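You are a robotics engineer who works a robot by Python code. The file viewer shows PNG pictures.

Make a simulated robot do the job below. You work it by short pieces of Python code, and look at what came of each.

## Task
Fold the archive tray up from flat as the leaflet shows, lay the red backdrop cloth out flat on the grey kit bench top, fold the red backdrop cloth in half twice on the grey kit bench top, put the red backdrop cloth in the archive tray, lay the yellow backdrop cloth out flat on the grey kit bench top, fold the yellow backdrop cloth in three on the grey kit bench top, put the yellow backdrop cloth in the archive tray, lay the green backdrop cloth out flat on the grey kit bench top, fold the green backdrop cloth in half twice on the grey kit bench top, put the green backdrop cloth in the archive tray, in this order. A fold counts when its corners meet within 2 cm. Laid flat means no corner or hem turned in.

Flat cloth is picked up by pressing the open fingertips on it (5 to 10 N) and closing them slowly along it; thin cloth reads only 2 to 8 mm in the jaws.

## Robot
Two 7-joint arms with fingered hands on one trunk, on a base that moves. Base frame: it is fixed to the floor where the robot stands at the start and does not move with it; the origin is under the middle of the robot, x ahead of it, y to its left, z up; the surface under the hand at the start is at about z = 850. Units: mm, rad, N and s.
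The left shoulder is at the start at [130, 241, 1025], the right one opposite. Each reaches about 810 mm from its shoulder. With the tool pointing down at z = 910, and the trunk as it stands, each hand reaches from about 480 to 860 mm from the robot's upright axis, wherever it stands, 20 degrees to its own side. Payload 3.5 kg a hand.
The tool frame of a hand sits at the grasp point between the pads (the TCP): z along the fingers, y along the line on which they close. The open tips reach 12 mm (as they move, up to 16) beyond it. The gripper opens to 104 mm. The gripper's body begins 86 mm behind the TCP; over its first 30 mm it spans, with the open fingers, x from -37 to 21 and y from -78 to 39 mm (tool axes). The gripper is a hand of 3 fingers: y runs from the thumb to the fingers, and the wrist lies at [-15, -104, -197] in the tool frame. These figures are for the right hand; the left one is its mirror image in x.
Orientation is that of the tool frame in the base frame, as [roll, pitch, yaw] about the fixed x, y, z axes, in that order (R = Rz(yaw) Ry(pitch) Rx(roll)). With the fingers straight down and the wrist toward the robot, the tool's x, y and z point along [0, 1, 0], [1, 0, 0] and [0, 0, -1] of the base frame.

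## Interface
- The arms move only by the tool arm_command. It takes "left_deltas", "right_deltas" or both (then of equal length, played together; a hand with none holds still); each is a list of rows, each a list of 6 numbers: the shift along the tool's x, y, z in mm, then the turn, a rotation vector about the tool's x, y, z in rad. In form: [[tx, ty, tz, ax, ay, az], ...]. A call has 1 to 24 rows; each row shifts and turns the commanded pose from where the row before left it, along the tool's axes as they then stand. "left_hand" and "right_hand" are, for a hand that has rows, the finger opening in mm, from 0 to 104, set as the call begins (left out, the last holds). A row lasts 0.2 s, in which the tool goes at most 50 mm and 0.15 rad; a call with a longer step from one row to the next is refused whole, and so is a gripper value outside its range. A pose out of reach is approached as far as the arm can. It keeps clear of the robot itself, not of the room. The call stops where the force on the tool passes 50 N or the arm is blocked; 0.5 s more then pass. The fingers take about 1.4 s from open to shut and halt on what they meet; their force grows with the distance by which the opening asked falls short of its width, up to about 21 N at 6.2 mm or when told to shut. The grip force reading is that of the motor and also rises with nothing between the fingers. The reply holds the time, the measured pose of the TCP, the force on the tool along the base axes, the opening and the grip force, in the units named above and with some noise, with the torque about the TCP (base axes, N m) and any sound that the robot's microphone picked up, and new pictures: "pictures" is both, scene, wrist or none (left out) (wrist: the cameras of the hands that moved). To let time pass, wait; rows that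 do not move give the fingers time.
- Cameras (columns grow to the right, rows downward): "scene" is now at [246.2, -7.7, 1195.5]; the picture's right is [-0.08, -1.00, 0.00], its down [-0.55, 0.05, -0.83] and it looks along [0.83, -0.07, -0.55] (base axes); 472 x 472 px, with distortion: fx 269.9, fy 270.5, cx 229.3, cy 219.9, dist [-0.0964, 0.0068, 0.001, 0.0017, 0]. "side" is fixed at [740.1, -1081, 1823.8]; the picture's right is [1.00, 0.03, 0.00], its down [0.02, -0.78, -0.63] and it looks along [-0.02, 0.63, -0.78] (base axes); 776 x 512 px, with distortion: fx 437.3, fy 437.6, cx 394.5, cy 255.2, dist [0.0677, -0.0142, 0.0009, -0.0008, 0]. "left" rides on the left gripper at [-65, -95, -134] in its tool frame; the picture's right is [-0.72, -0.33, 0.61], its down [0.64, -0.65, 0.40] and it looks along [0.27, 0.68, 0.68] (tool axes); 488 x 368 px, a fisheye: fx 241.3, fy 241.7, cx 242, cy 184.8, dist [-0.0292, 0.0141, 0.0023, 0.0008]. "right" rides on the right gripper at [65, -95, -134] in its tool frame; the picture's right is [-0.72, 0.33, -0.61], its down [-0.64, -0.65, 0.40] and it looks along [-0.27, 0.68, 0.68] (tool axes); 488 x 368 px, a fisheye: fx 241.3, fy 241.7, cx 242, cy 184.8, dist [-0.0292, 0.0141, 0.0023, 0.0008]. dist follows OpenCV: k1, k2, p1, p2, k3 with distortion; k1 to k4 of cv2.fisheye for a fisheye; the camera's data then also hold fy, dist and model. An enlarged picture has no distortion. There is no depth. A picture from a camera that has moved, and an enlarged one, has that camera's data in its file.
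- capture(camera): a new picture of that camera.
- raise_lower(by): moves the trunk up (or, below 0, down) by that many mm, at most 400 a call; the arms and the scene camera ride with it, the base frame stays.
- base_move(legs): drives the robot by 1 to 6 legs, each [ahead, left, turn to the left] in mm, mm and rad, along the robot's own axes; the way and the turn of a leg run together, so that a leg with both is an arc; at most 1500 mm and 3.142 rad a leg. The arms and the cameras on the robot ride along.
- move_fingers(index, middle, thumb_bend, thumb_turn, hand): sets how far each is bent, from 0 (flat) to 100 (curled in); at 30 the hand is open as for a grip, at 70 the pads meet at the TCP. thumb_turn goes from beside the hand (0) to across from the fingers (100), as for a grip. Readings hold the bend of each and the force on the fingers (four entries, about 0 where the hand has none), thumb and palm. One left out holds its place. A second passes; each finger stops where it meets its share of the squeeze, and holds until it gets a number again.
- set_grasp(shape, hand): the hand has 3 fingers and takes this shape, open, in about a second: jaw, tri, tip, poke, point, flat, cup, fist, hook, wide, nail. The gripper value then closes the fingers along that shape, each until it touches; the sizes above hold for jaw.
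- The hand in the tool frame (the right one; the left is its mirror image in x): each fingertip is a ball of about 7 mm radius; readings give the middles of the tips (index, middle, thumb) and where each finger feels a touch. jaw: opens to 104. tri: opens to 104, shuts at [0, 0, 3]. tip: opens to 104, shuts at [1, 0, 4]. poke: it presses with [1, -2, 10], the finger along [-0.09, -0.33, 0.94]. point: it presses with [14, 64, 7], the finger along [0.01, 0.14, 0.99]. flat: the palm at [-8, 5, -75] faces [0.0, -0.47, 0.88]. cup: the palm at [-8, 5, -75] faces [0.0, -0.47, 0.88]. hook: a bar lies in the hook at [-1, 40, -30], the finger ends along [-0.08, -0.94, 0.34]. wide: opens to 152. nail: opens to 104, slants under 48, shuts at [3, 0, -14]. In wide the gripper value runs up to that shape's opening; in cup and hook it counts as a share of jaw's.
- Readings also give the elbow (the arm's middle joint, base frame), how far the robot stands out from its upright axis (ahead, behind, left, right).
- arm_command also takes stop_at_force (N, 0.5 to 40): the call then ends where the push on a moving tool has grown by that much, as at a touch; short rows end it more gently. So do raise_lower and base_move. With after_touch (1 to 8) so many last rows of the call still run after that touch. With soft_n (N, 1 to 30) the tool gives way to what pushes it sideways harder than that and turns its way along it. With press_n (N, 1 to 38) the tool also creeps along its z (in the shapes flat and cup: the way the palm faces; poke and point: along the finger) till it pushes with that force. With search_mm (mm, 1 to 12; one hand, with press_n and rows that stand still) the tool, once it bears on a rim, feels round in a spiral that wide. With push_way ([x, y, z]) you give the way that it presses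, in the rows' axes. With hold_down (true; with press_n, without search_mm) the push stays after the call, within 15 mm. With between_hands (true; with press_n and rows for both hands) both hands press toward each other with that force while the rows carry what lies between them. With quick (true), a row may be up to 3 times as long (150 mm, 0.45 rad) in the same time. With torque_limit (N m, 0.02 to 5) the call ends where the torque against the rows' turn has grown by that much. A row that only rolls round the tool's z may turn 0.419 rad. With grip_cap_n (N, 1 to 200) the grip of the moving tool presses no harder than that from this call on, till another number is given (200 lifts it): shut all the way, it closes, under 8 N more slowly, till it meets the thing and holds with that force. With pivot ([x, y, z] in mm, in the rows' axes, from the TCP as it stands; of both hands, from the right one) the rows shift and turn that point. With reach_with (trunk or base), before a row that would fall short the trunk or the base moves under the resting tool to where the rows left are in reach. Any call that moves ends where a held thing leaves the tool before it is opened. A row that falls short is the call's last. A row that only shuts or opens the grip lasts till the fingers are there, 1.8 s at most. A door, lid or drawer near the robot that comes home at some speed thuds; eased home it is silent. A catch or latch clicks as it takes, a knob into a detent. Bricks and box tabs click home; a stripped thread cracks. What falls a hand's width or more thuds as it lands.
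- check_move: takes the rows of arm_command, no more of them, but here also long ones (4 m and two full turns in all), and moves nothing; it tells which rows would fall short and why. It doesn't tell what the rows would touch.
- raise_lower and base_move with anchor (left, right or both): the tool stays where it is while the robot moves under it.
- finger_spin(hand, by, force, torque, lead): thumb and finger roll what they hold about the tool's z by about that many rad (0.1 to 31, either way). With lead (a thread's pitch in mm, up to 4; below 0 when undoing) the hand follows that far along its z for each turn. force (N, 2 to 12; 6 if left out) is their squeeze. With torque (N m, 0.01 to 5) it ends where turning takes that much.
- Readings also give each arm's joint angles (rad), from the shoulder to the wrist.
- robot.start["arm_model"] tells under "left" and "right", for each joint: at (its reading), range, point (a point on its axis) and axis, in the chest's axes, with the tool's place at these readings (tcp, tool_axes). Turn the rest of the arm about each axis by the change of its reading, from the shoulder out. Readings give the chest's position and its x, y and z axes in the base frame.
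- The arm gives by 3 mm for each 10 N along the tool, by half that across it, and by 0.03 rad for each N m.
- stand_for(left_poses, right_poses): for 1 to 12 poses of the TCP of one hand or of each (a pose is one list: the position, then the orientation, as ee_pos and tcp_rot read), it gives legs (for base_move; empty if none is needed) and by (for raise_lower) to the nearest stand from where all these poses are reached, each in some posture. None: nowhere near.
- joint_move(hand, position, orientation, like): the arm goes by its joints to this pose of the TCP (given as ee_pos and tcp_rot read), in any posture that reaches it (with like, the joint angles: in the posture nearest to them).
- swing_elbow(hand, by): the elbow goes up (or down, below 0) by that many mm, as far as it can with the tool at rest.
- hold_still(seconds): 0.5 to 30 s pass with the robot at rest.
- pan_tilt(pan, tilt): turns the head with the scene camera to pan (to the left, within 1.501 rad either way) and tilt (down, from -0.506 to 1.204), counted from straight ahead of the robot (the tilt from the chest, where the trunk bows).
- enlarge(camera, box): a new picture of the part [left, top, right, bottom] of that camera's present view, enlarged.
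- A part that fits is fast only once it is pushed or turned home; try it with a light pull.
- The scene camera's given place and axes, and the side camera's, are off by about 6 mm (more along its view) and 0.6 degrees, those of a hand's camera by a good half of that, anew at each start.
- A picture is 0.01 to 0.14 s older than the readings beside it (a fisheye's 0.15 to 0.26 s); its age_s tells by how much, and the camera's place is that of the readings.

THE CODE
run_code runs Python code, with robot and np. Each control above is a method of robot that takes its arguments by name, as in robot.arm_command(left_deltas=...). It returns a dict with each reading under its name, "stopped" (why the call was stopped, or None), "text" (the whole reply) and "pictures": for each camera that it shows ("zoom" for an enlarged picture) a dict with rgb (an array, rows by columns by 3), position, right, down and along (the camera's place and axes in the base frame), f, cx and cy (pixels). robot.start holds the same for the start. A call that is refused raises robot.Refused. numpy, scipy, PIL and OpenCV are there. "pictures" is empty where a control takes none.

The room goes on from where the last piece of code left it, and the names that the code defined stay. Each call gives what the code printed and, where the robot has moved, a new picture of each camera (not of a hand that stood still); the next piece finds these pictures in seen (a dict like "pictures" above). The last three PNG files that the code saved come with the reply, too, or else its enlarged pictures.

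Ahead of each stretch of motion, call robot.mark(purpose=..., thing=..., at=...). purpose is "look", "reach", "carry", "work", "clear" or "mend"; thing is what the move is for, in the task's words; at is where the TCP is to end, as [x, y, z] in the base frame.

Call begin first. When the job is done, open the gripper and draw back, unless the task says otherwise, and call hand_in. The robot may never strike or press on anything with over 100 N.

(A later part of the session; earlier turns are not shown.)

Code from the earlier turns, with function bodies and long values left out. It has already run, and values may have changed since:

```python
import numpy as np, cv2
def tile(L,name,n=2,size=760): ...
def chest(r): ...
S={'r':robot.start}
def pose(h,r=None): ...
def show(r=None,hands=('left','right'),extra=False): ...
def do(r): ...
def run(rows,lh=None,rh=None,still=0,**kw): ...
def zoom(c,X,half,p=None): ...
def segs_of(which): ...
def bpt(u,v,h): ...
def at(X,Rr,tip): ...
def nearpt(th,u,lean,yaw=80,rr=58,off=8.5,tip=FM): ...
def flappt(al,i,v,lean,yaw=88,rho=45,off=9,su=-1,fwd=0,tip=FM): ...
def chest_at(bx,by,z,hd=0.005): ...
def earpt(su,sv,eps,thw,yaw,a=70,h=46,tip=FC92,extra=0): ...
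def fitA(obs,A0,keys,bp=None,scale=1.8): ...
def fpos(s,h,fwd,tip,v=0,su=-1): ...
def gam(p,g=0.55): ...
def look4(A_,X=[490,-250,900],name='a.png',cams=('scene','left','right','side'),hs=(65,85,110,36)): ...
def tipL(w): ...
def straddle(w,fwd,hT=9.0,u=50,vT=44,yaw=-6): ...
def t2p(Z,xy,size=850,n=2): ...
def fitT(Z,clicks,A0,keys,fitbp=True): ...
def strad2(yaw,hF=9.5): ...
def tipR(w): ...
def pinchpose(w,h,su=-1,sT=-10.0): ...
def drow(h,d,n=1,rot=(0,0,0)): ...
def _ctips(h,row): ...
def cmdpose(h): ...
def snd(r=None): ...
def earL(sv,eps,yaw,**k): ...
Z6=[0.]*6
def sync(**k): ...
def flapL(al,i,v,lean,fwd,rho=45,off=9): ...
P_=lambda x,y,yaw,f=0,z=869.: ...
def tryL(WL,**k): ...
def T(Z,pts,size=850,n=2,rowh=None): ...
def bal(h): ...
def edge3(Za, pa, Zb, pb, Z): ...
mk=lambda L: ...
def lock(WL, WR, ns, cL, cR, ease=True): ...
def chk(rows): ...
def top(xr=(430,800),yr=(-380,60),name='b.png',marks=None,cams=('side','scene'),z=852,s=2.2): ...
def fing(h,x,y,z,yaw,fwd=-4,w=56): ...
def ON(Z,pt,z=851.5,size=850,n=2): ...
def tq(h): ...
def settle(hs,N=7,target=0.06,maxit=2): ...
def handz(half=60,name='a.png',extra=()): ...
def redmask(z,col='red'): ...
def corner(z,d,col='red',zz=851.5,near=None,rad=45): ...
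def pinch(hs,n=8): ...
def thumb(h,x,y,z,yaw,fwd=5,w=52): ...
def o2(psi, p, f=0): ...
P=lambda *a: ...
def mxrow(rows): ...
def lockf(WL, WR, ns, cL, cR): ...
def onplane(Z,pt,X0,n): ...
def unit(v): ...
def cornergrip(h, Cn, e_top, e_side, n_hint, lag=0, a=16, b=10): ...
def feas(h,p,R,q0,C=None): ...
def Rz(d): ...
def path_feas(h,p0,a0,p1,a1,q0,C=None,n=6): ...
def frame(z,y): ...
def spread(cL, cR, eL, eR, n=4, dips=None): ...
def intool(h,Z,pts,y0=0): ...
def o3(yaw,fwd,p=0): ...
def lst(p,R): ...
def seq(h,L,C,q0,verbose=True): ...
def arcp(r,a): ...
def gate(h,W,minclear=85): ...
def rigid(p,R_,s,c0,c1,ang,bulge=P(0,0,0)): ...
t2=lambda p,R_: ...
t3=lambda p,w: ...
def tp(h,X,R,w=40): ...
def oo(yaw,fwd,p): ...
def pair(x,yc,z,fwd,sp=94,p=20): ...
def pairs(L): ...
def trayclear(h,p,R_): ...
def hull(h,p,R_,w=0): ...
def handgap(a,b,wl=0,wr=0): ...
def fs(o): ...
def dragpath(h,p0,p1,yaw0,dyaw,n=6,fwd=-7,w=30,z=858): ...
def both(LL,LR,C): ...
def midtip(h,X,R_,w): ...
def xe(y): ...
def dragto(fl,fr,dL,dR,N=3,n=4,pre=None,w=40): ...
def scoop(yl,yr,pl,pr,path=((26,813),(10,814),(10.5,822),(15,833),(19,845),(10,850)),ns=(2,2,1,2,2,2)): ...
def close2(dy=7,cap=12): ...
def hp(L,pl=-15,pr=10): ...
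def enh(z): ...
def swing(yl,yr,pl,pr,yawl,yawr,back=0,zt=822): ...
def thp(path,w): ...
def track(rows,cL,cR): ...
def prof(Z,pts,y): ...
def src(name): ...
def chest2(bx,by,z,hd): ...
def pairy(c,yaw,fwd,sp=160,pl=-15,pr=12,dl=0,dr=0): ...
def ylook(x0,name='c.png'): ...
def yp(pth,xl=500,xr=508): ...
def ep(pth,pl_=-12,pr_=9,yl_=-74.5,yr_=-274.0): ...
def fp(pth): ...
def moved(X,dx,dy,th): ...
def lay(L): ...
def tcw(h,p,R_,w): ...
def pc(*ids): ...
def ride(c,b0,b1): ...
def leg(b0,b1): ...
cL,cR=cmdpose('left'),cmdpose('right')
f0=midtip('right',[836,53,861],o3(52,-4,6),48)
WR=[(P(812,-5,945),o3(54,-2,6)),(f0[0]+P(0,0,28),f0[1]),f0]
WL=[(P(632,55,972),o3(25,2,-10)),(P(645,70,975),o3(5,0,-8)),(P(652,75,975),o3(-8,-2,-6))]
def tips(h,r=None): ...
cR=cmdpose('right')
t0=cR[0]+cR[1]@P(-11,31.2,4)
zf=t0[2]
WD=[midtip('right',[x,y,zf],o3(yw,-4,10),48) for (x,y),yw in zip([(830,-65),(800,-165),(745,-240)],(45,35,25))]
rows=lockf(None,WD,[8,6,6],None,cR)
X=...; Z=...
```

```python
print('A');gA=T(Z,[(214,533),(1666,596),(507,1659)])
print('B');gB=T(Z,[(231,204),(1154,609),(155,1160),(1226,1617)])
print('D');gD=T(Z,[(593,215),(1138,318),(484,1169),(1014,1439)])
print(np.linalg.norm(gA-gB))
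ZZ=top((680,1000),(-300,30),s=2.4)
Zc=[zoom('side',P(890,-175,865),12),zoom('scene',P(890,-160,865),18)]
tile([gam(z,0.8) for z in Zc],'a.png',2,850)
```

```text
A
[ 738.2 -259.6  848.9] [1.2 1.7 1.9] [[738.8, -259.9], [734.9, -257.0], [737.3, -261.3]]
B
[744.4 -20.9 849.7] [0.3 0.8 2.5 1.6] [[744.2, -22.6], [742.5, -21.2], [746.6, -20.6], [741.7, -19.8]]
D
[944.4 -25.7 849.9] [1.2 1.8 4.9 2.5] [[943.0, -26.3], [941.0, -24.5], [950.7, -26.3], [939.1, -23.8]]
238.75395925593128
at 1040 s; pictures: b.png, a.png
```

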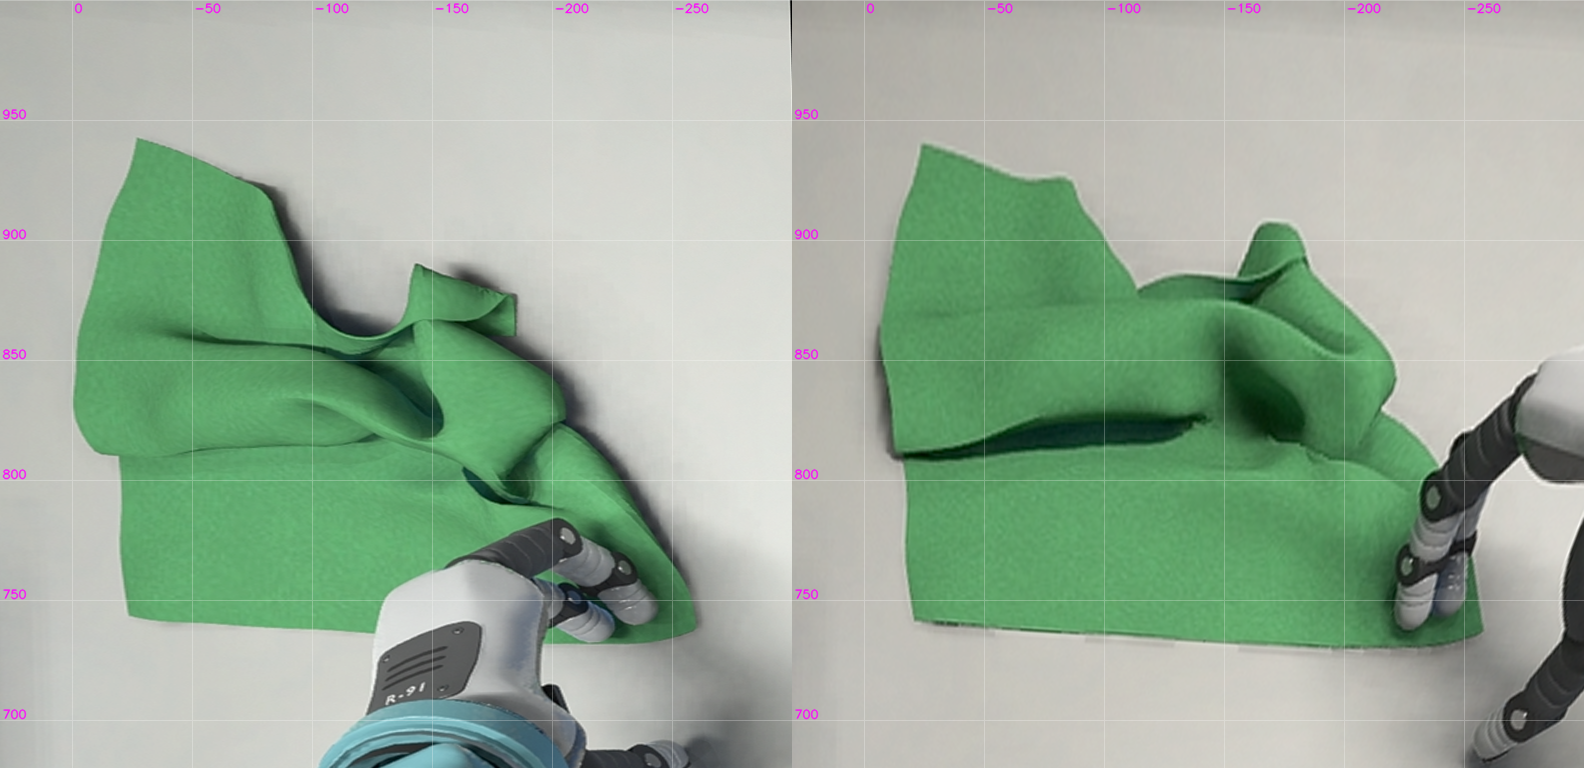

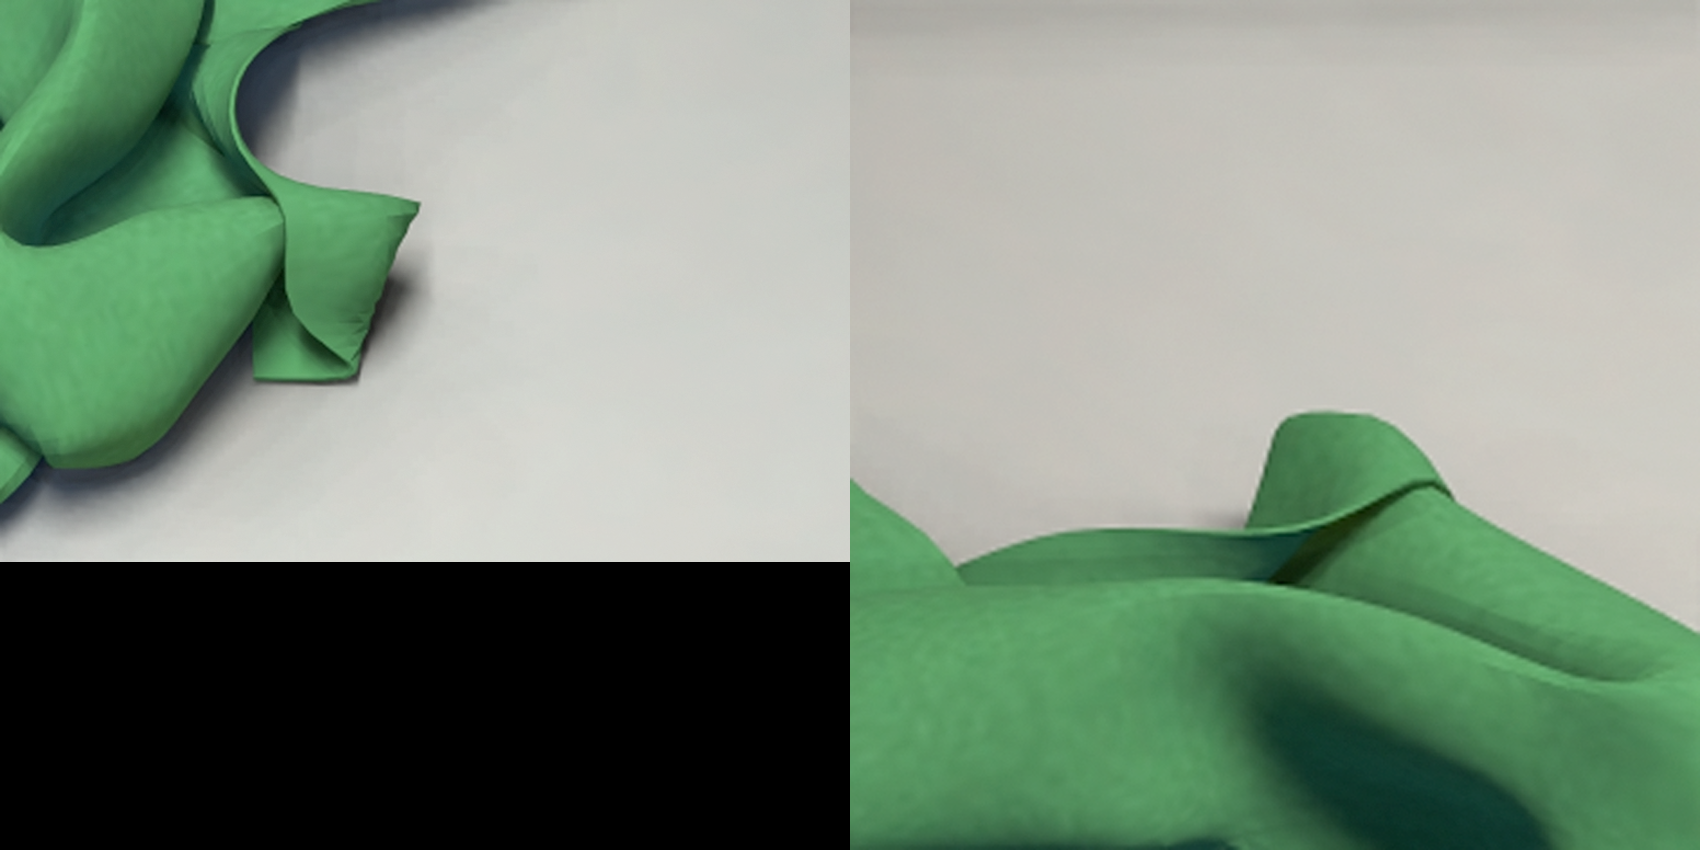

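```python
cL,cR=cmdpose('left'),cmdpose('right');C=chest(S['r']);qL=S['r']['left_joint angles'];qR=S['r']['right_joint angles']
zf=(cR[0]+cR[1]@P(-11,31.2,4))[2];print(zf,cR[0]+cR[1]@P(-11,31.2,4))
fl=midtip('left',[760,-38,861],o3(-15,-4,-9),48)
WL=[(P(700,5,965),o3(-12,-3,-8)),(fl[0]+P(-3,2,30),fl[1]),fl]
DL=[midtip('left',[x,y,858],o3(-15,-4,-9),48) for x,y in ((700,-41),(650,-44),(620,-46),(590,-48))]
DR=[midtip('right',[x,y,858],o3(yw,-4,10),48) for x,y,yw in ((692,-244,18),(644,-247,12),(615,-249,10),(585,-251,8))]
print(fs(seq('left',WL+DL,C,qL)));print(fs(seq('right',DR,C,qR)));print([tcw('left',*w,48)[0] for w in WL+DL],[handgap(a,b,48,48)[0] for a,b in zip(DL,DR)])
C2=chest2(24,-80,1243,0)
print(fs(seq('left',DL[1:],C2,qL)));print(fs(seq('right',DR[1:],C2,qR)))
```

```text
855.7866113663883 [ 744.5 -240.2  855.8]
[(0.0, 0.0, 0.48, 2.0, 504.0), (0.0, 0.0, 0.25, 2.0, 483.0), (0.0, 0.0, 0.19, 2.0, 488.0), (0.0, 0.0, 0.36, 2.0, 466.0), (0.0, 0.0, 0.44, 2.0, 449.0), (0.0, 0.0, 0.47, 2.0, 440.0), (0.0, 0.0, 0.49, 2.0, 432.0)]
[(0.0, 0.0, 0.64, 4.0, 128.0), (0.0, 0.0, 0.43, 4.0, 155.0), (0.0, 0.0, 0.32, 4.0, 171.0), (0.0, 0.0, 0.22, 4.0, 190.0)]
[40.3, 55.4, 47.3, 49.1, 51.4, 52.9, 54.4] [126.7, 113.6, 109.2, 104.9]
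[(0.0, 0.0, 0.7, 2.0, 449.0), (0.0, 0.0, 0.76, 2.0, 440.0), (0.0, 0.0, 0.81, 2.0, 432.0)]
[(0.0, 0.0, 0.79, 2.0, 164.0), (0.0, 0.0, 0.79, 6.0, 176.0), (0.0, 0.0, 0.74, 6.0, 190.0)]
at 1040 s; pictures: scene, side
```

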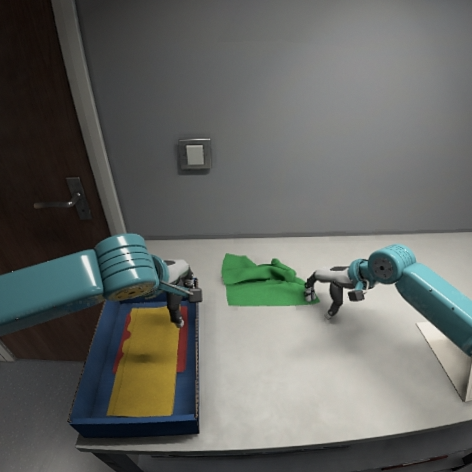

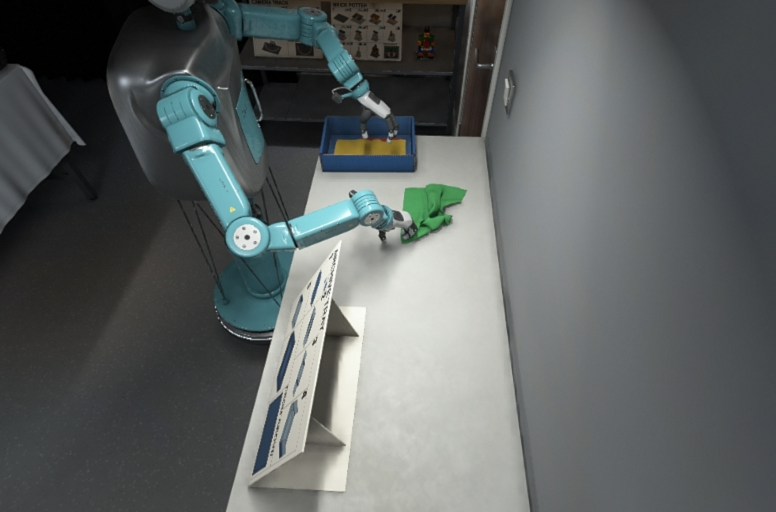

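```python
fl=midtip('left',[758,-38,861],o3(-15,-4,-9),48)
WL=[(P(698,5,965),o3(-12,-3,-8)),(fl[0]+P(-3,2,30),fl[1]),fl]
rows=lockf(WL,None,[3,3,2],cL,None)
if chk(rows):
    robot.mark(purpose='reach',thing='green backdrop cloth',at=[float(v) for v in fl[0]])
    run(rows,lh=48)
    do(robot.arm_command(left_deltas=[Z6]*4,right_deltas=[Z6]*4,press_n=3.5));show(S['r'],extra=True)
    cL,cR=cmdpose('left'),cmdpose('right')
    tl=cL[0]+cL[1]@P(11,31.2,4);tr_=cR[0]+cR[1]@P(-11,31.2,4);print(tl,tr_)
    DL=[midtip('left',[x,y,tl[2]],o3(-15,-4,-9),48) for x,y in ((682,-41),(606,-45))]
    DR=[midtip('right',[x,y,tr_[2]],o3(yw,-4,10),48) for x,y,yw in ((672,-244,18),(600,-249,10))]
    rows=lockf(DL,DR,[4,4],cL,cR)
    if S['r']['left_contact_force'][2]>1.5 and gate('right',DR) and chk(rows):
        robot.mark(purpose='work',thing='green backdrop cloth',at=[float(v) for v in DL[-1][0]])
        run(rows,press_n=3.5);show(S['r'],extra=True)
    ZZ=top((560,960),(-320,30),s=2.0)
    X=P(740,-150,860)
    Z=[zoom('side',X,48),zoom('scene',X,75),zoom('right',X,100),zoom('left',X,100)]
    tile([gam(z,0.8) for z in Z],'a.png',2,850)
```

```text
8 rows [(np.float64(32.5), np.float64(0.029))] every row is in reach
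left fingertips at the last pose, as now bent (base frame): [[761.0, -56.0, 863.0], [765.0, -40.0, 860.0], [688.0, -30.0, 869.0]]
t 1044.5 stopped: None base [157.5, 0.5, 0.186]
  left [727.6 -40.5 865.6] z [-0.1 -0.1 -1. ] y [ 1.  -0.3 -0.1] F [0.6, 1.0, 4.2] w 48.1 g 0.1 ff [0.0, 2.1, 0.1, 0.0, 0.0, 0.1]
    q [1.267, -0.206, -1.525, 0.759, 0.956, -0.82, 0.719] elbow [446.6, 207.3, 1128.5] tips [[755.5, -54.7, 859.8], [759.4, -38.6, 858.0], [696.5, -33.1, 864.7]]
  right [ 712.8 -243.6  866.8] z [-0.1  0.1 -1. ] y [ 0.9  0.4 -0.1] F [1.1, 1.1, 3.4] w 47.9 g 0.0 ff [0.0, 0.1, 0.0, 0.0, 0.0, 0.1]
    q [0.449, 0.855, -0.363, 1.607, 1.059, -1.07, 0.044] elbow [388.4, -428.6, 1056.9] tips [[737.8, -224.3, 861.7], [744.9, -239.7, 860.2], [682.9, -257.0, 865.3]]
   left_mean force : [0.51, 0.6, 1.94]
   left_touch : [None, [14.7, 29.1, 10.6], None]
   right_mean force : [0.81, 0.71, 4.01]
   left joints allow a turn about the tool's z of : [0.349, -0.524]
   right joints allow a turn about the tool's z of : [2.793, -1.396]
   stops so far : 1, the hardest at 67 N
[759.5 -37.8 856.3] [ 744.5 -240.2  855.8]
right [(0.0, 0.0, 0.56, 4.0, 135.0), (0.0, 0.0, 0.27, 4.0, 179.0)]
8 rows [(np.float64(19.5), np.float64(0.0)), (np.float64(18.3), np.float64(0.037))] every row is in reach
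left fingertips at the last pose, as now bent (base frame): [[602.0, -61.0, 858.0], [606.0, -45.0, 856.0], [542.0, -39.0, 863.0]]
right fingertips at the last pose, as now bent (base frame): [[597.0, -233.0, 859.0], [600.0, -249.0, 856.0], [536.0, -250.0, 864.0]]
t 1046.6 stopped: None base [157.5, 0.4, 0.186]
  left [574.3 -47.3 865.9] z [-0.1 -0.1 -1. ] y [ 1.  -0.3 -0.1] F [-0.1, -0.1, 2.8] w 48.1 g 0.0 ff [0.0, 0.3, 0.0, 0.1, 0.0, 0.0]
    q [1.147, 0.086, -1.604, 1.648, 0.541, -1.19, 1.299] elbow [425.1, 286.3, 1088.0] tips [[602.3, -61.4, 860.2], [606.1, -45.3, 857.5], [543.2, -39.9, 864.9]]
  right [ 567.8 -243.5  865.7] z [-0.1  0.2 -1. ] y [ 1.   0.2 -0.1] F [0.9, -0.5, 2.9] w 47.9 g 0.0 ff [0.0, 2.0, 0.0, 0.0, 0.1, 0.0]
    q [-0.272, 1.012, -0.033, 2.248, 0.672, -1.014, 0.71] elbow [270.5, -484.0, 1083.0] tips [[596.8, -231.2, 860.4], [599.8, -247.2, 858.5], [535.5, -248.9, 864.5]]
   right_touch : [None, [-14.5, 28.1, 10.9], None]
   left joints allow a turn about the tool's z of : [0.873, -1.396]
   right joints allow a turn about the tool's z of : [1.047, -3.665]
   stops so far : 1, the hardest at 67 N
at 1047 s; pictures: scene, right, left, side, b.png, a.png
```

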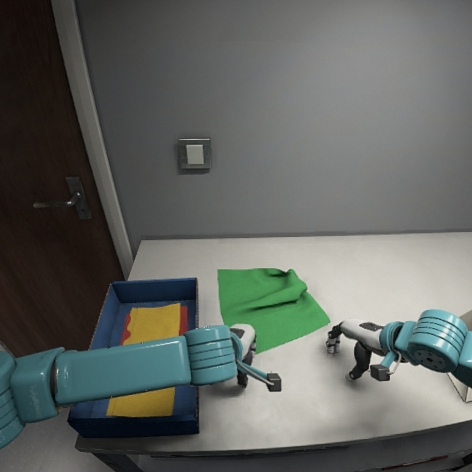

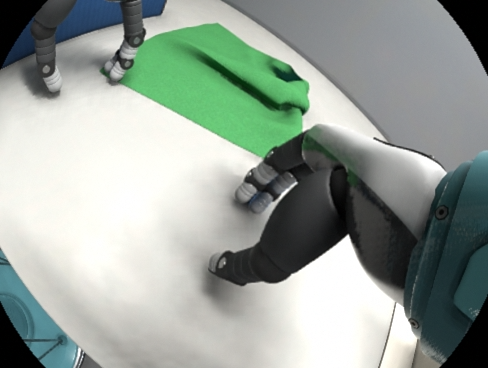

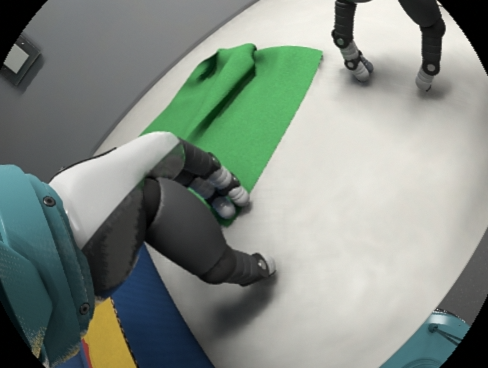

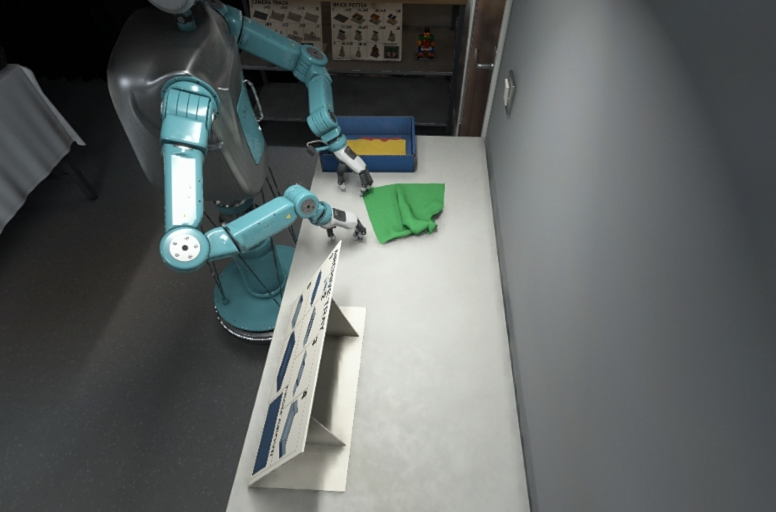

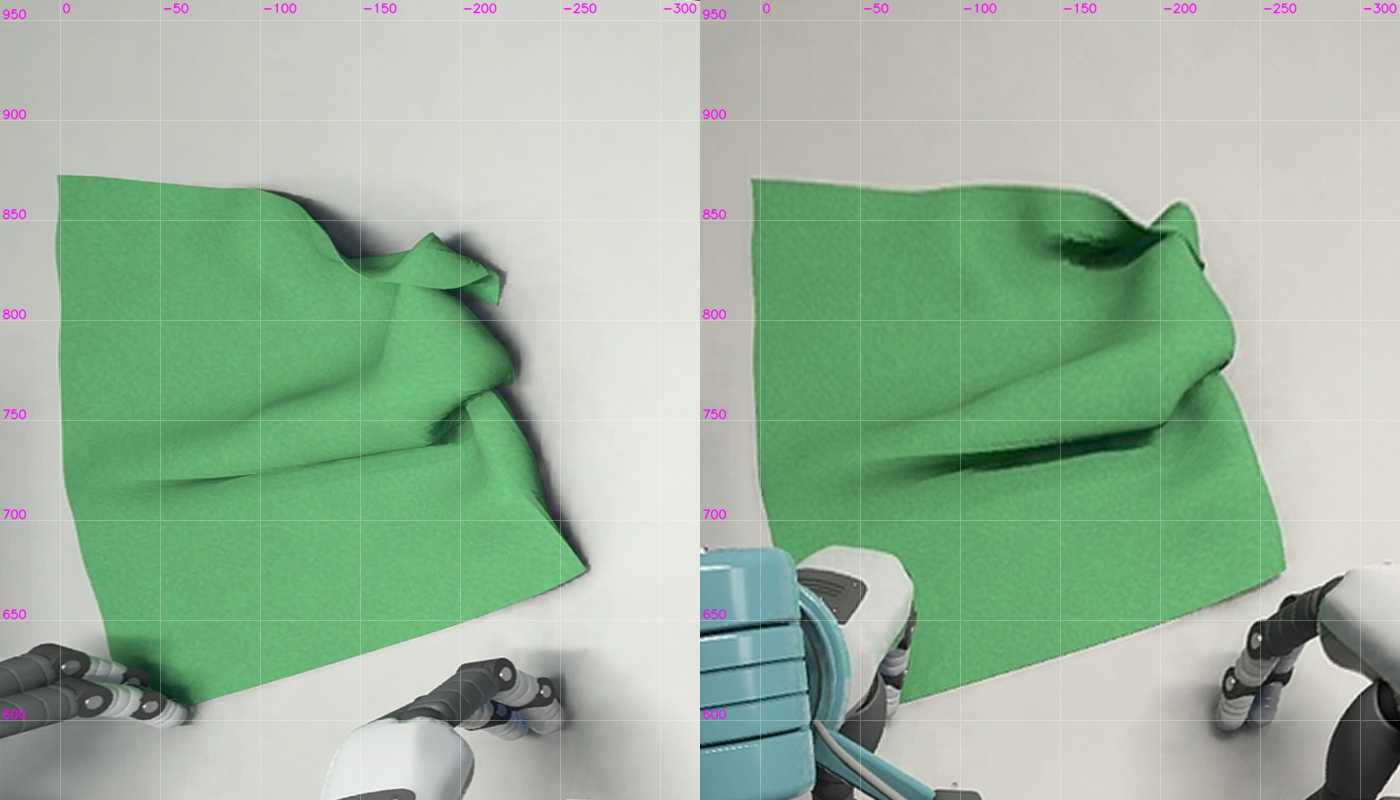

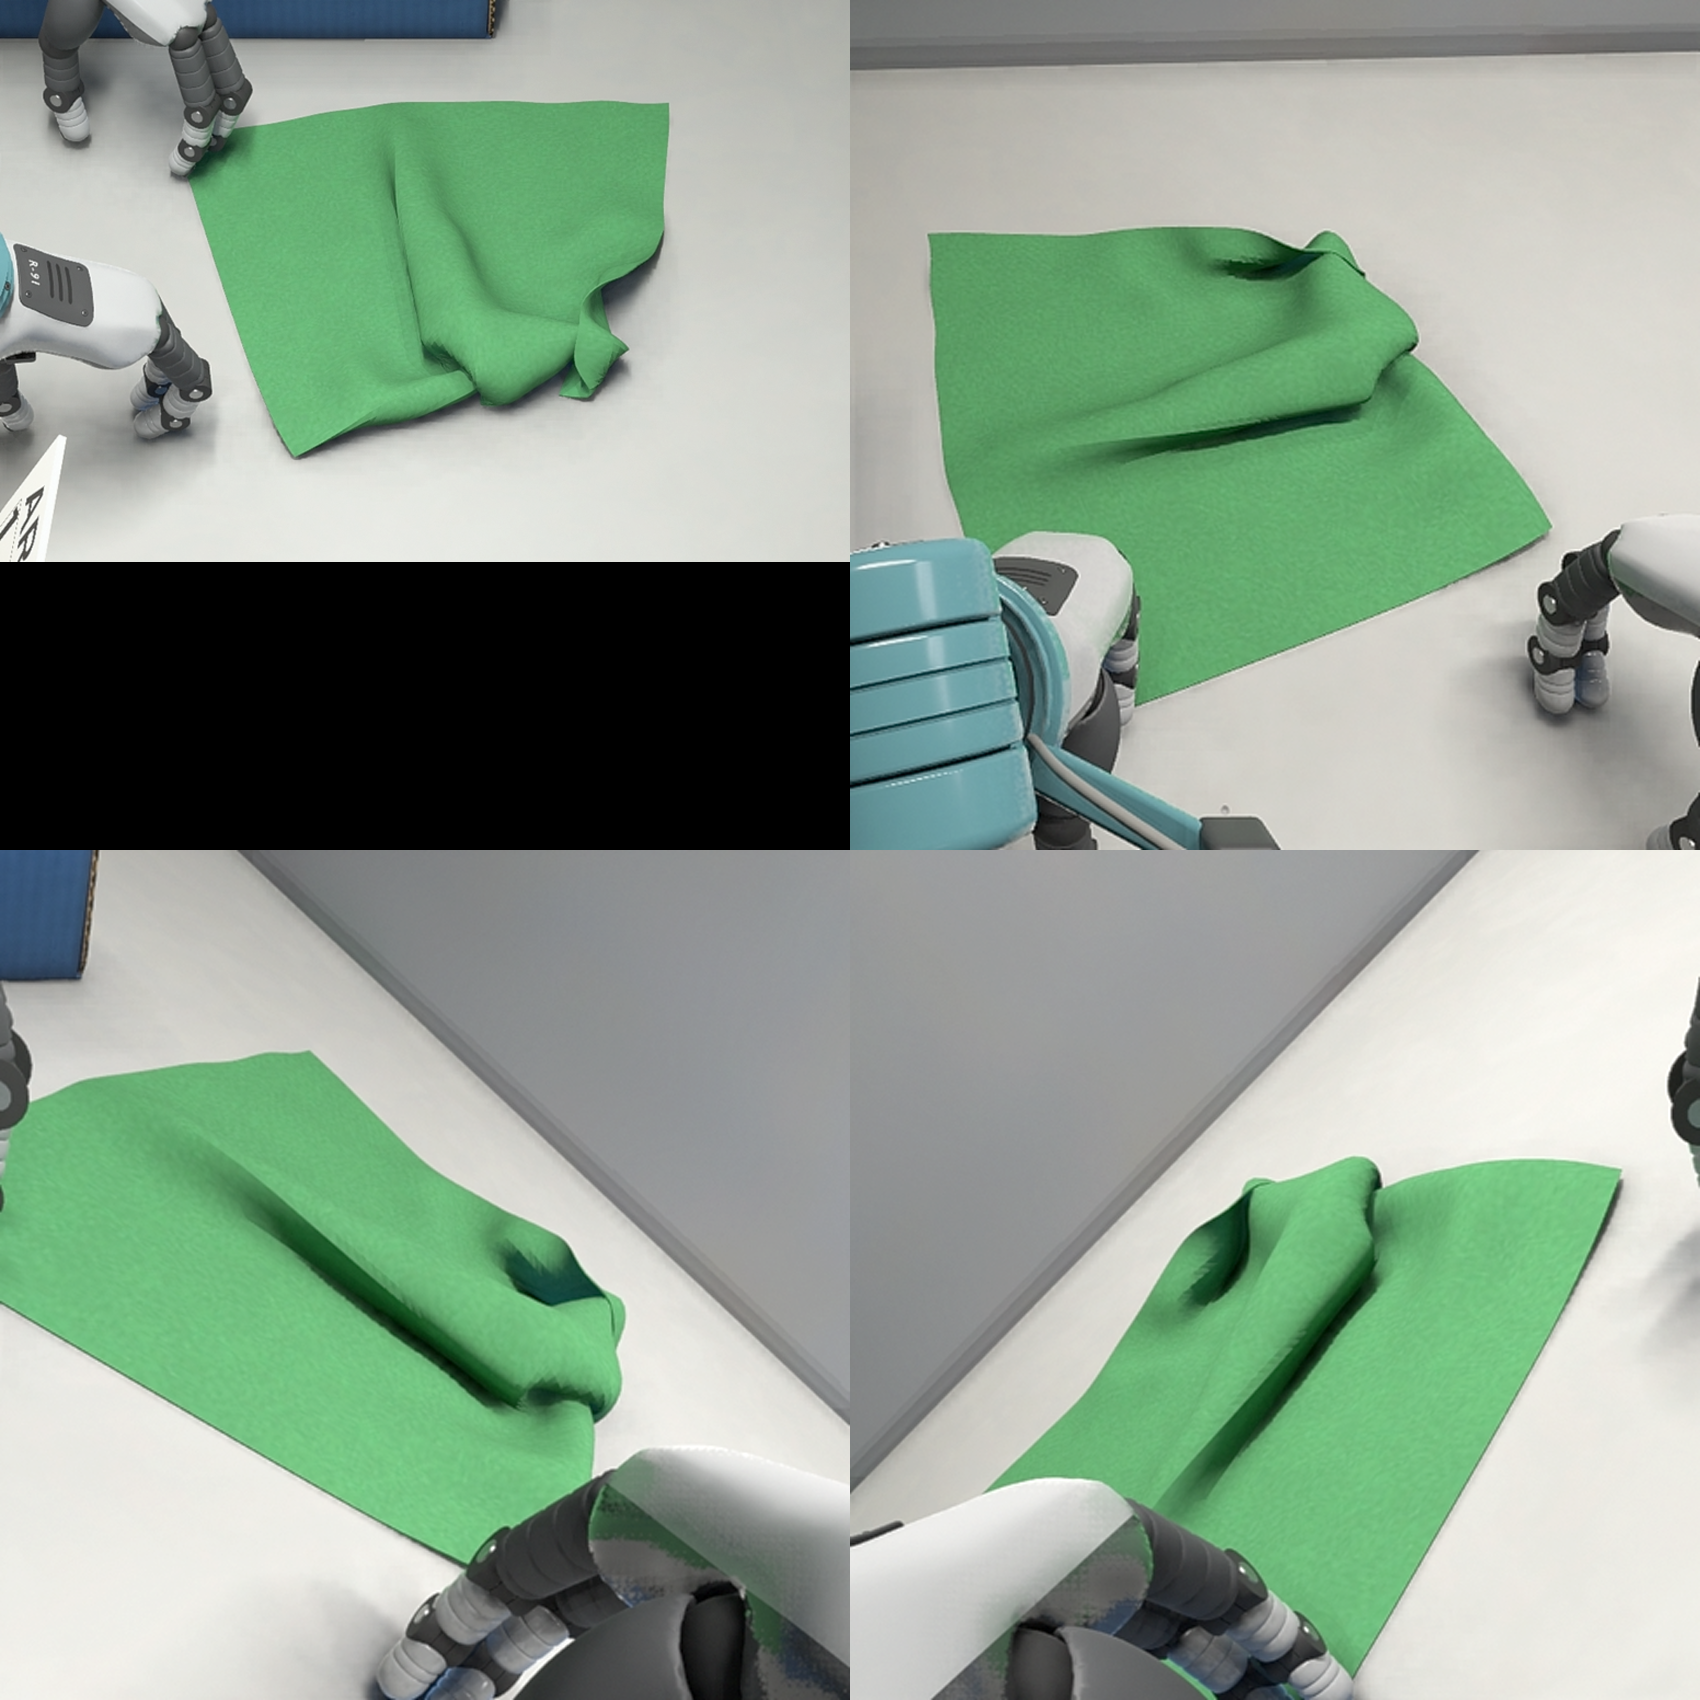

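```python
cL,cR=cmdpose('left'),cmdpose('right');b0=np.array(S['r']['robot x, y, heading'],float)
fl=fing('left',643,-46,861,-6,-6,48);fr=fing('right',697,-208,861,26,-6,48)
WL=[(cL[0]+P(6,0,20),cL[1]),(fl[0]+P(0,0,20),fl[1])]
WR=[(cR[0]+P(14,3,24),cR[1]),(fr[0]+P(0,0,24),fr[1])]
DL=[fing('left',622,-47,858,-16,-6,48),fing('left',550,-52,858,-20,-6,48),fing('left',449,-58,858,-20,-6,48)]
DR=[fing('right',634,-217,858,16,-6,48),fing('right',546,-223,858,12,-6,48),fing('right',445,-229,858,12,-6,48)]
C2=chest2(24,-80,1243,0);qL=S['r']['left_joint angles'];qR=S['r']['right_joint angles']
print(fs(seq('left',[WL[-1],fl]+DL,C2,qL)));print(fs(seq('right',[WR[-1],fr]+DR,C2,qR)))
print([handgap(a,b,48,48)[0] for a,b in zip(WL+DL,WR+DR)],[tcw('left',*w,48)[0] for w in WL+DL])
```

```text
[(0.0, 0.0, 0.62, 2.0, 441.0), (0.0, 0.0, 0.61, 2.0, 442.0), (0.0, 0.0, 0.69, 2.0, 447.0), (0.0, 0.0, 0.81, 2.0, 433.0), (0.0, 0.0, 0.49, 4.0, 426.0)]
[(0.0, 0.0, 0.56, 2.0, 192.0), (0.0, 0.0, 0.54, 2.0, 191.0), (0.0, 0.0, 0.63, 2.0, 208.0), (0.0, 0.0, 0.52, 6.0, 235.0), (0.0, 0.0, 0.3, 4.0, 245.0)]
[107.9, 61.2, 59.8, 60.3, 60.3] [59.7, 69.3, 58.7, 58.6, 75.8]
at 1047 s; pictures: scene, side
```

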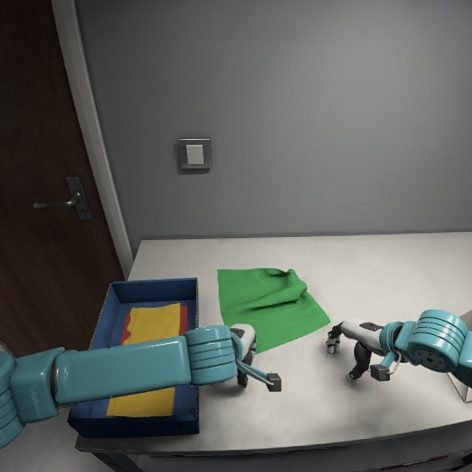

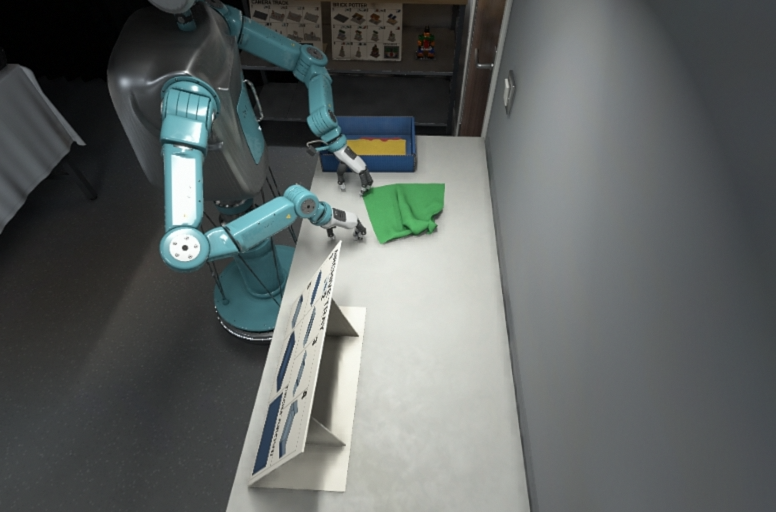

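```python
rows=lockf(WL,WR,[2,3],cL,cR)
if gate('right',WR) and chk(rows):
    robot.mark(purpose='mend',thing='green backdrop cloth',at=[float(v) for v in fr[0]])
    r=run(rows)
    if not r['stopped']:
        do(robot.base_move(legs=[leg(b0,(24,-80,0))],anchor='both'));show(S['r'],extra=True)
    ZZ=top((560,960),(-320,30),s=2.0)
```

```text
right [(0.0, 0.0, 0.25, 4.0, 176.0), (0.0, 0.0, 0.57, 4.0, 149.0)]
6 rows [(np.float64(11.9), np.float64(0.09)), (np.float64(33.8), np.float64(0.144))] every row is in reach
left fingertips at the last pose, as now bent (base frame): [[641.0, -55.0, 880.0], [643.0, -38.0, 880.0], [580.0, -42.0, 888.0]]
right fingertips at the last pose, as now bent (base frame): [[693.0, -200.0, 884.0], [700.0, -214.0, 885.0], [639.0, -233.0, 892.0]]
t 1052.3 stopped: None base [21.4, -80.2, -0.008]
  left [612.1 -47.  888.2] z [-0.1  0.  -1. ] y [ 1.  -0.1 -0.1] F [0.3, -0.1, 0.7] w 48.2 g 0.0 ff [0.1, 0.0, 0.0, 0.0, 0.0, 0.0]
    q [1.306, 0.223, -1.485, 1.223, 0.777, -1.14, 1.026] elbow [361.7, 196.9, 1135.7] tips [[641.6, -56.0, 880.3], [643.1, -39.2, 880.2], [580.3, -44.0, 888.4]]
  right [ 667.6 -221.7  892.3] z [-0.1 -0.1 -1. ] y [ 0.9  0.4 -0.1] F [0.7, -0.2, -0.2] w 47.6 g 0.1 ff [0.0, 0.0, 0.1, 0.0, 0.0, 0.0]
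    q [1.066, 0.201, -0.712, 0.939, 0.698, -1.147, -0.044] elbow [334.7, -362.1, 1089.8] tips [[692.2, -202.8, 884.6], [700.3, -217.5, 884.7], [638.2, -236.2, 892.4]]
   stops so far : 1, the hardest at 67 N
at 1052 s; pictures: scene, right, left, side, b.png
```

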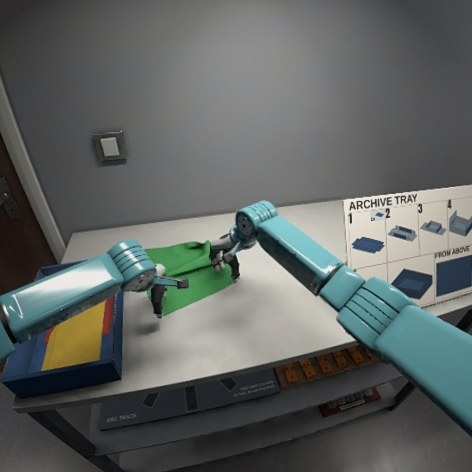

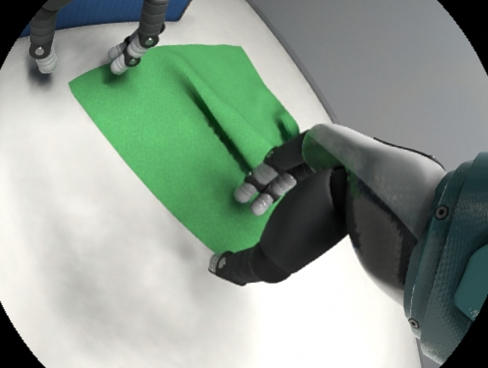

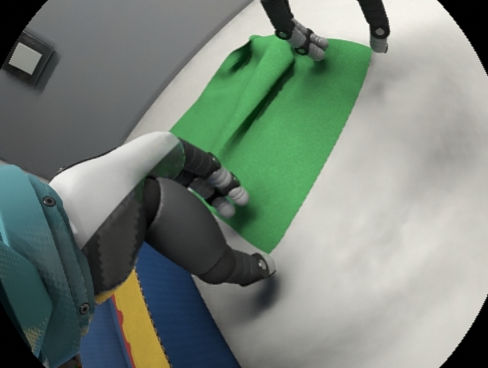

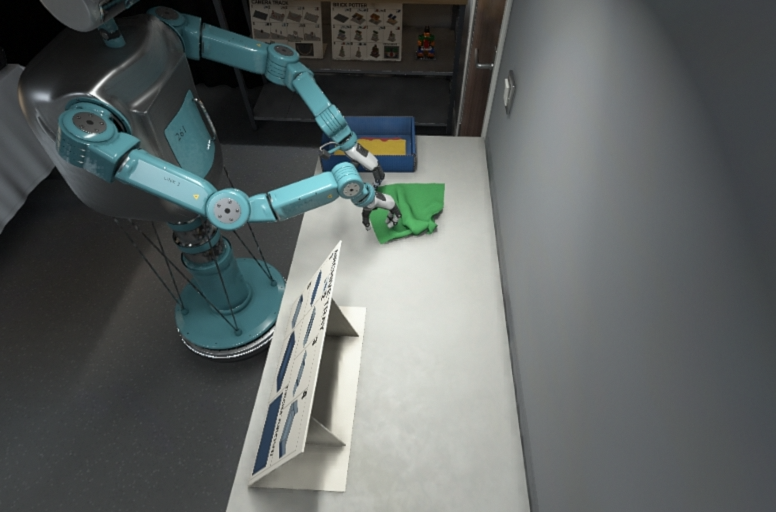

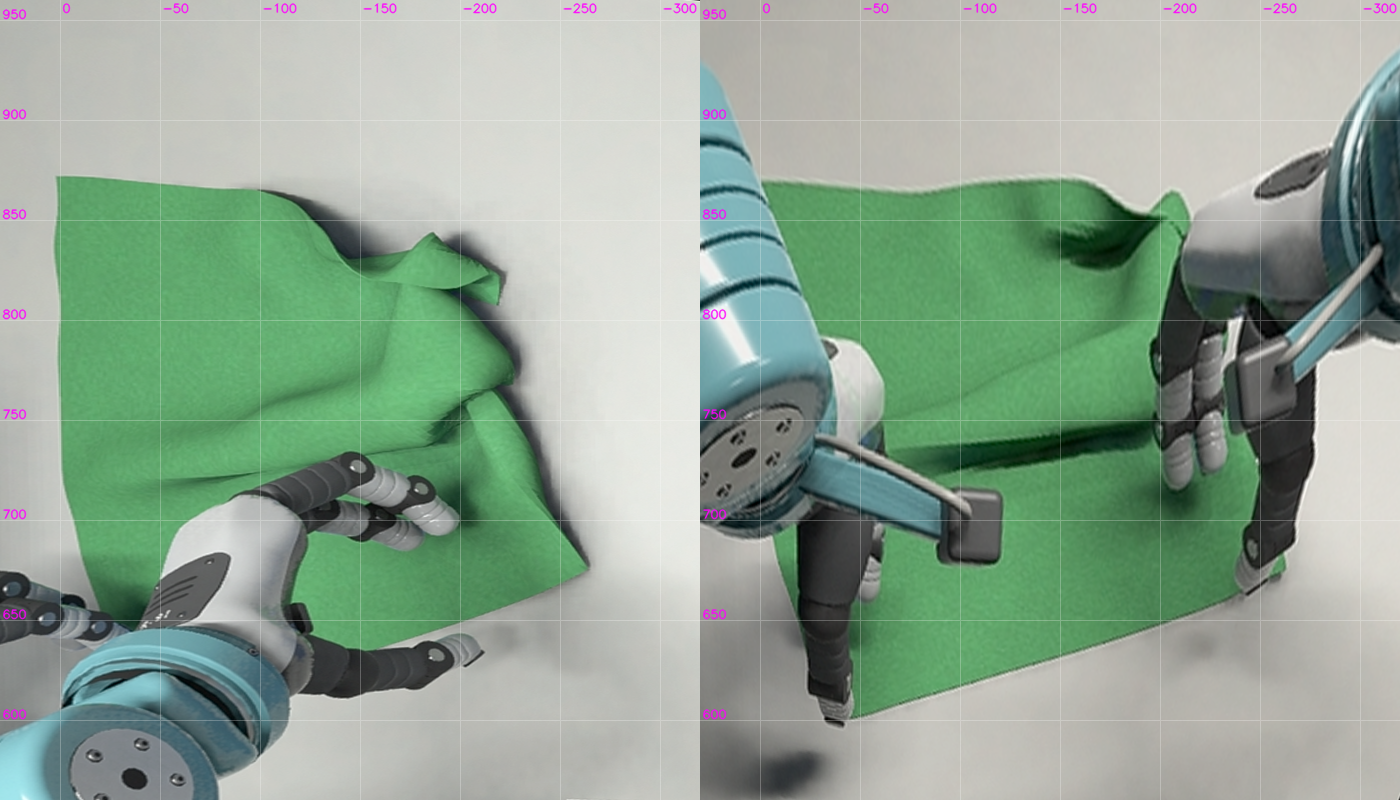

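```python
cL,cR=cmdpose('left'),cmdpose('right')
fl=fing('left',643,-47,861,-6,-6,48);fr=fing('right',696,-208,861,26,-6,48)
rows=lockf([fl],[fr],[2],cL,cR)
robot.mark(purpose='reach',thing='green backdrop cloth',at=[float(v) for v in fr[0]])
run(rows)
do(robot.arm_command(left_deltas=[Z6]*4,right_deltas=[Z6]*4,press_n=4));show(S['r'],extra=True)
cL,cR=cmdpose('left'),cmdpose('right')
tl=cL[0]+cL[1]@tipL(48)[1];tr_=cR[0]+cR[1]@tipR(48)[1];print(tl,tr_)
DL=[fing('left',x,y,tl[2],yw,-6,48) for x,y,yw in ((622,-48,-17),(556,-53,-22),(489,-57,-22))]
DR=[fing('right',x,y,tr_[2],yw,-6,48) for x,y,yw in ((634,-217,15),(552,-223,10),(484,-227,10))]
rows=lockf(DL,DR,[4,5,4],cL,cR)
if min(S['r'][h+'_contact_force'][2] for h in ('left','right'))>1.5 and gate('right',DR) and chk(rows):
    robot.mark(purpose='work',thing='green backdrop cloth',at=[float(v) for v in DL[-1][0]])
    run(rows,press_n=4);show(S['r'],extra=True)
ZZ=top((420,820),(-330,20),s=2.0)
X=P(610,-160,860)
Z=[zoom('side',X,48),zoom('scene',P(680,-220,860),45),zoom('right',X,100),zoom('left',X,100)]
tile([gam(z,0.8) for z in Z],'a.png',2,850)
```

```text
t 1054.3 stopped: None base [21.3, -80.2, -0.008]
  left [611.5 -46.1 865.1] z [-0.1  0.  -1. ] y [ 1.  -0.1 -0.1] F [0.6, -0.6, 4.2] w 48.0 g 0.0 ff [0.0, 0.0, 0.0, 0.0, 0.0, 0.0]
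    q [1.265, 0.202, -1.492, 1.171, 0.737, -1.093, 1.037] elbow [356.2, 188.5, 1126.1] tips [[641.2, -54.9, 857.5], [642.5, -38.1, 857.3], [579.7, -43.4, 865.0]]
  right [ 667.1 -217.6  865.7] z [-0.1 -0.1 -1. ] y [ 0.9  0.4 -0.1] F [-0.1, -0.5, 4.4] w 48.2 g 0.0 ff [0.1, 0.0, 0.0, 0.0, 0.0, 0.0]
    q [1.04, 0.178, -0.716, 0.873, 0.688, -1.07, -0.07] elbow [331.4, -356.9, 1082.7] tips [[691.3, -199.6, 858.1], [699.0, -214.6, 859.2], [637.7, -232.2, 865.6]]
   left_mean force : [-0.33, 0.42, 2.62]
   right_mean force : [0.06, 0.08, 1.36]
   left joints allow a turn about the tool's z of : [1.222, -0.873]
   right joints allow a turn about the tool's z of : [1.222, -0.349]
   stops so far : 1, the hardest at 67 N
[642.9 -46.8 856.9] [ 694.7 -207.9  855.9]
right [(0.0, 0.0, 0.7, 2.0, 204.0), (0.0, 0.0, 0.57, 6.0, 235.0), (0.0, 0.0, 0.46, 4.0, 242.0)]
13 rows [(np.float64(18.1), np.float64(0.06)), (np.float64(17.2), np.float64(0.06))] every row is in reach
left fingertips at the last pose, as now bent (base frame): [[485.0, -65.0, 856.0], [492.0, -49.0, 856.0], [430.0, -36.0, 864.0]]
right fingertips at the last pose, as now bent (base frame): [[481.0, -219.0, 855.0], [485.0, -236.0, 856.0], [422.0, -236.0, 863.0]]
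t 1057.3 stopped: None base [21.3, -80.2, -0.008]
  left [459.6 -48.4 865.9] z [-0.1  0.  -1. ] y [ 0.9 -0.4 -0.1] F [1.0, 1.2, 2.6] w 47.9 g 0.0 ff [0.1, 0.0, 0.1, 0.1, 0.0, 0.0]
    q [1.136, 0.466, -1.534, 1.888, 0.564, -1.271, 1.138] elbow [321.0, 268.6, 1100.5] tips [[485.7, -64.9, 858.2], [491.7, -49.2, 858.1], [429.7, -37.1, 865.9]]
  right [ 454.7 -229.6  865.3] z [-0.1 -0.  -1. ] y [ 1.   0.2 -0.1] F [0.7, 0.4, 1.7] w 49.0 g 0.0 ff [0.1, 0.0, 0.0, 0.1, 0.0, 0.1]
    q [0.447, 0.52, -0.698, 2.068, 0.319, -1.506, 0.66] elbow [189.3, -453.9, 996.4] tips [[484.9, -217.8, 858.4], [486.6, -234.4, 858.9], [422.5, -235.5, 865.1]]
   left joints allow a turn about the tool's z of : [2.618, -2.443]
   right joints allow a turn about the tool's z of : [0.873, -3.665]
   stops so far : 1, the hardest at 67 N
at 1057 s; pictures: scene, right, left, side, b.png, a.png
```

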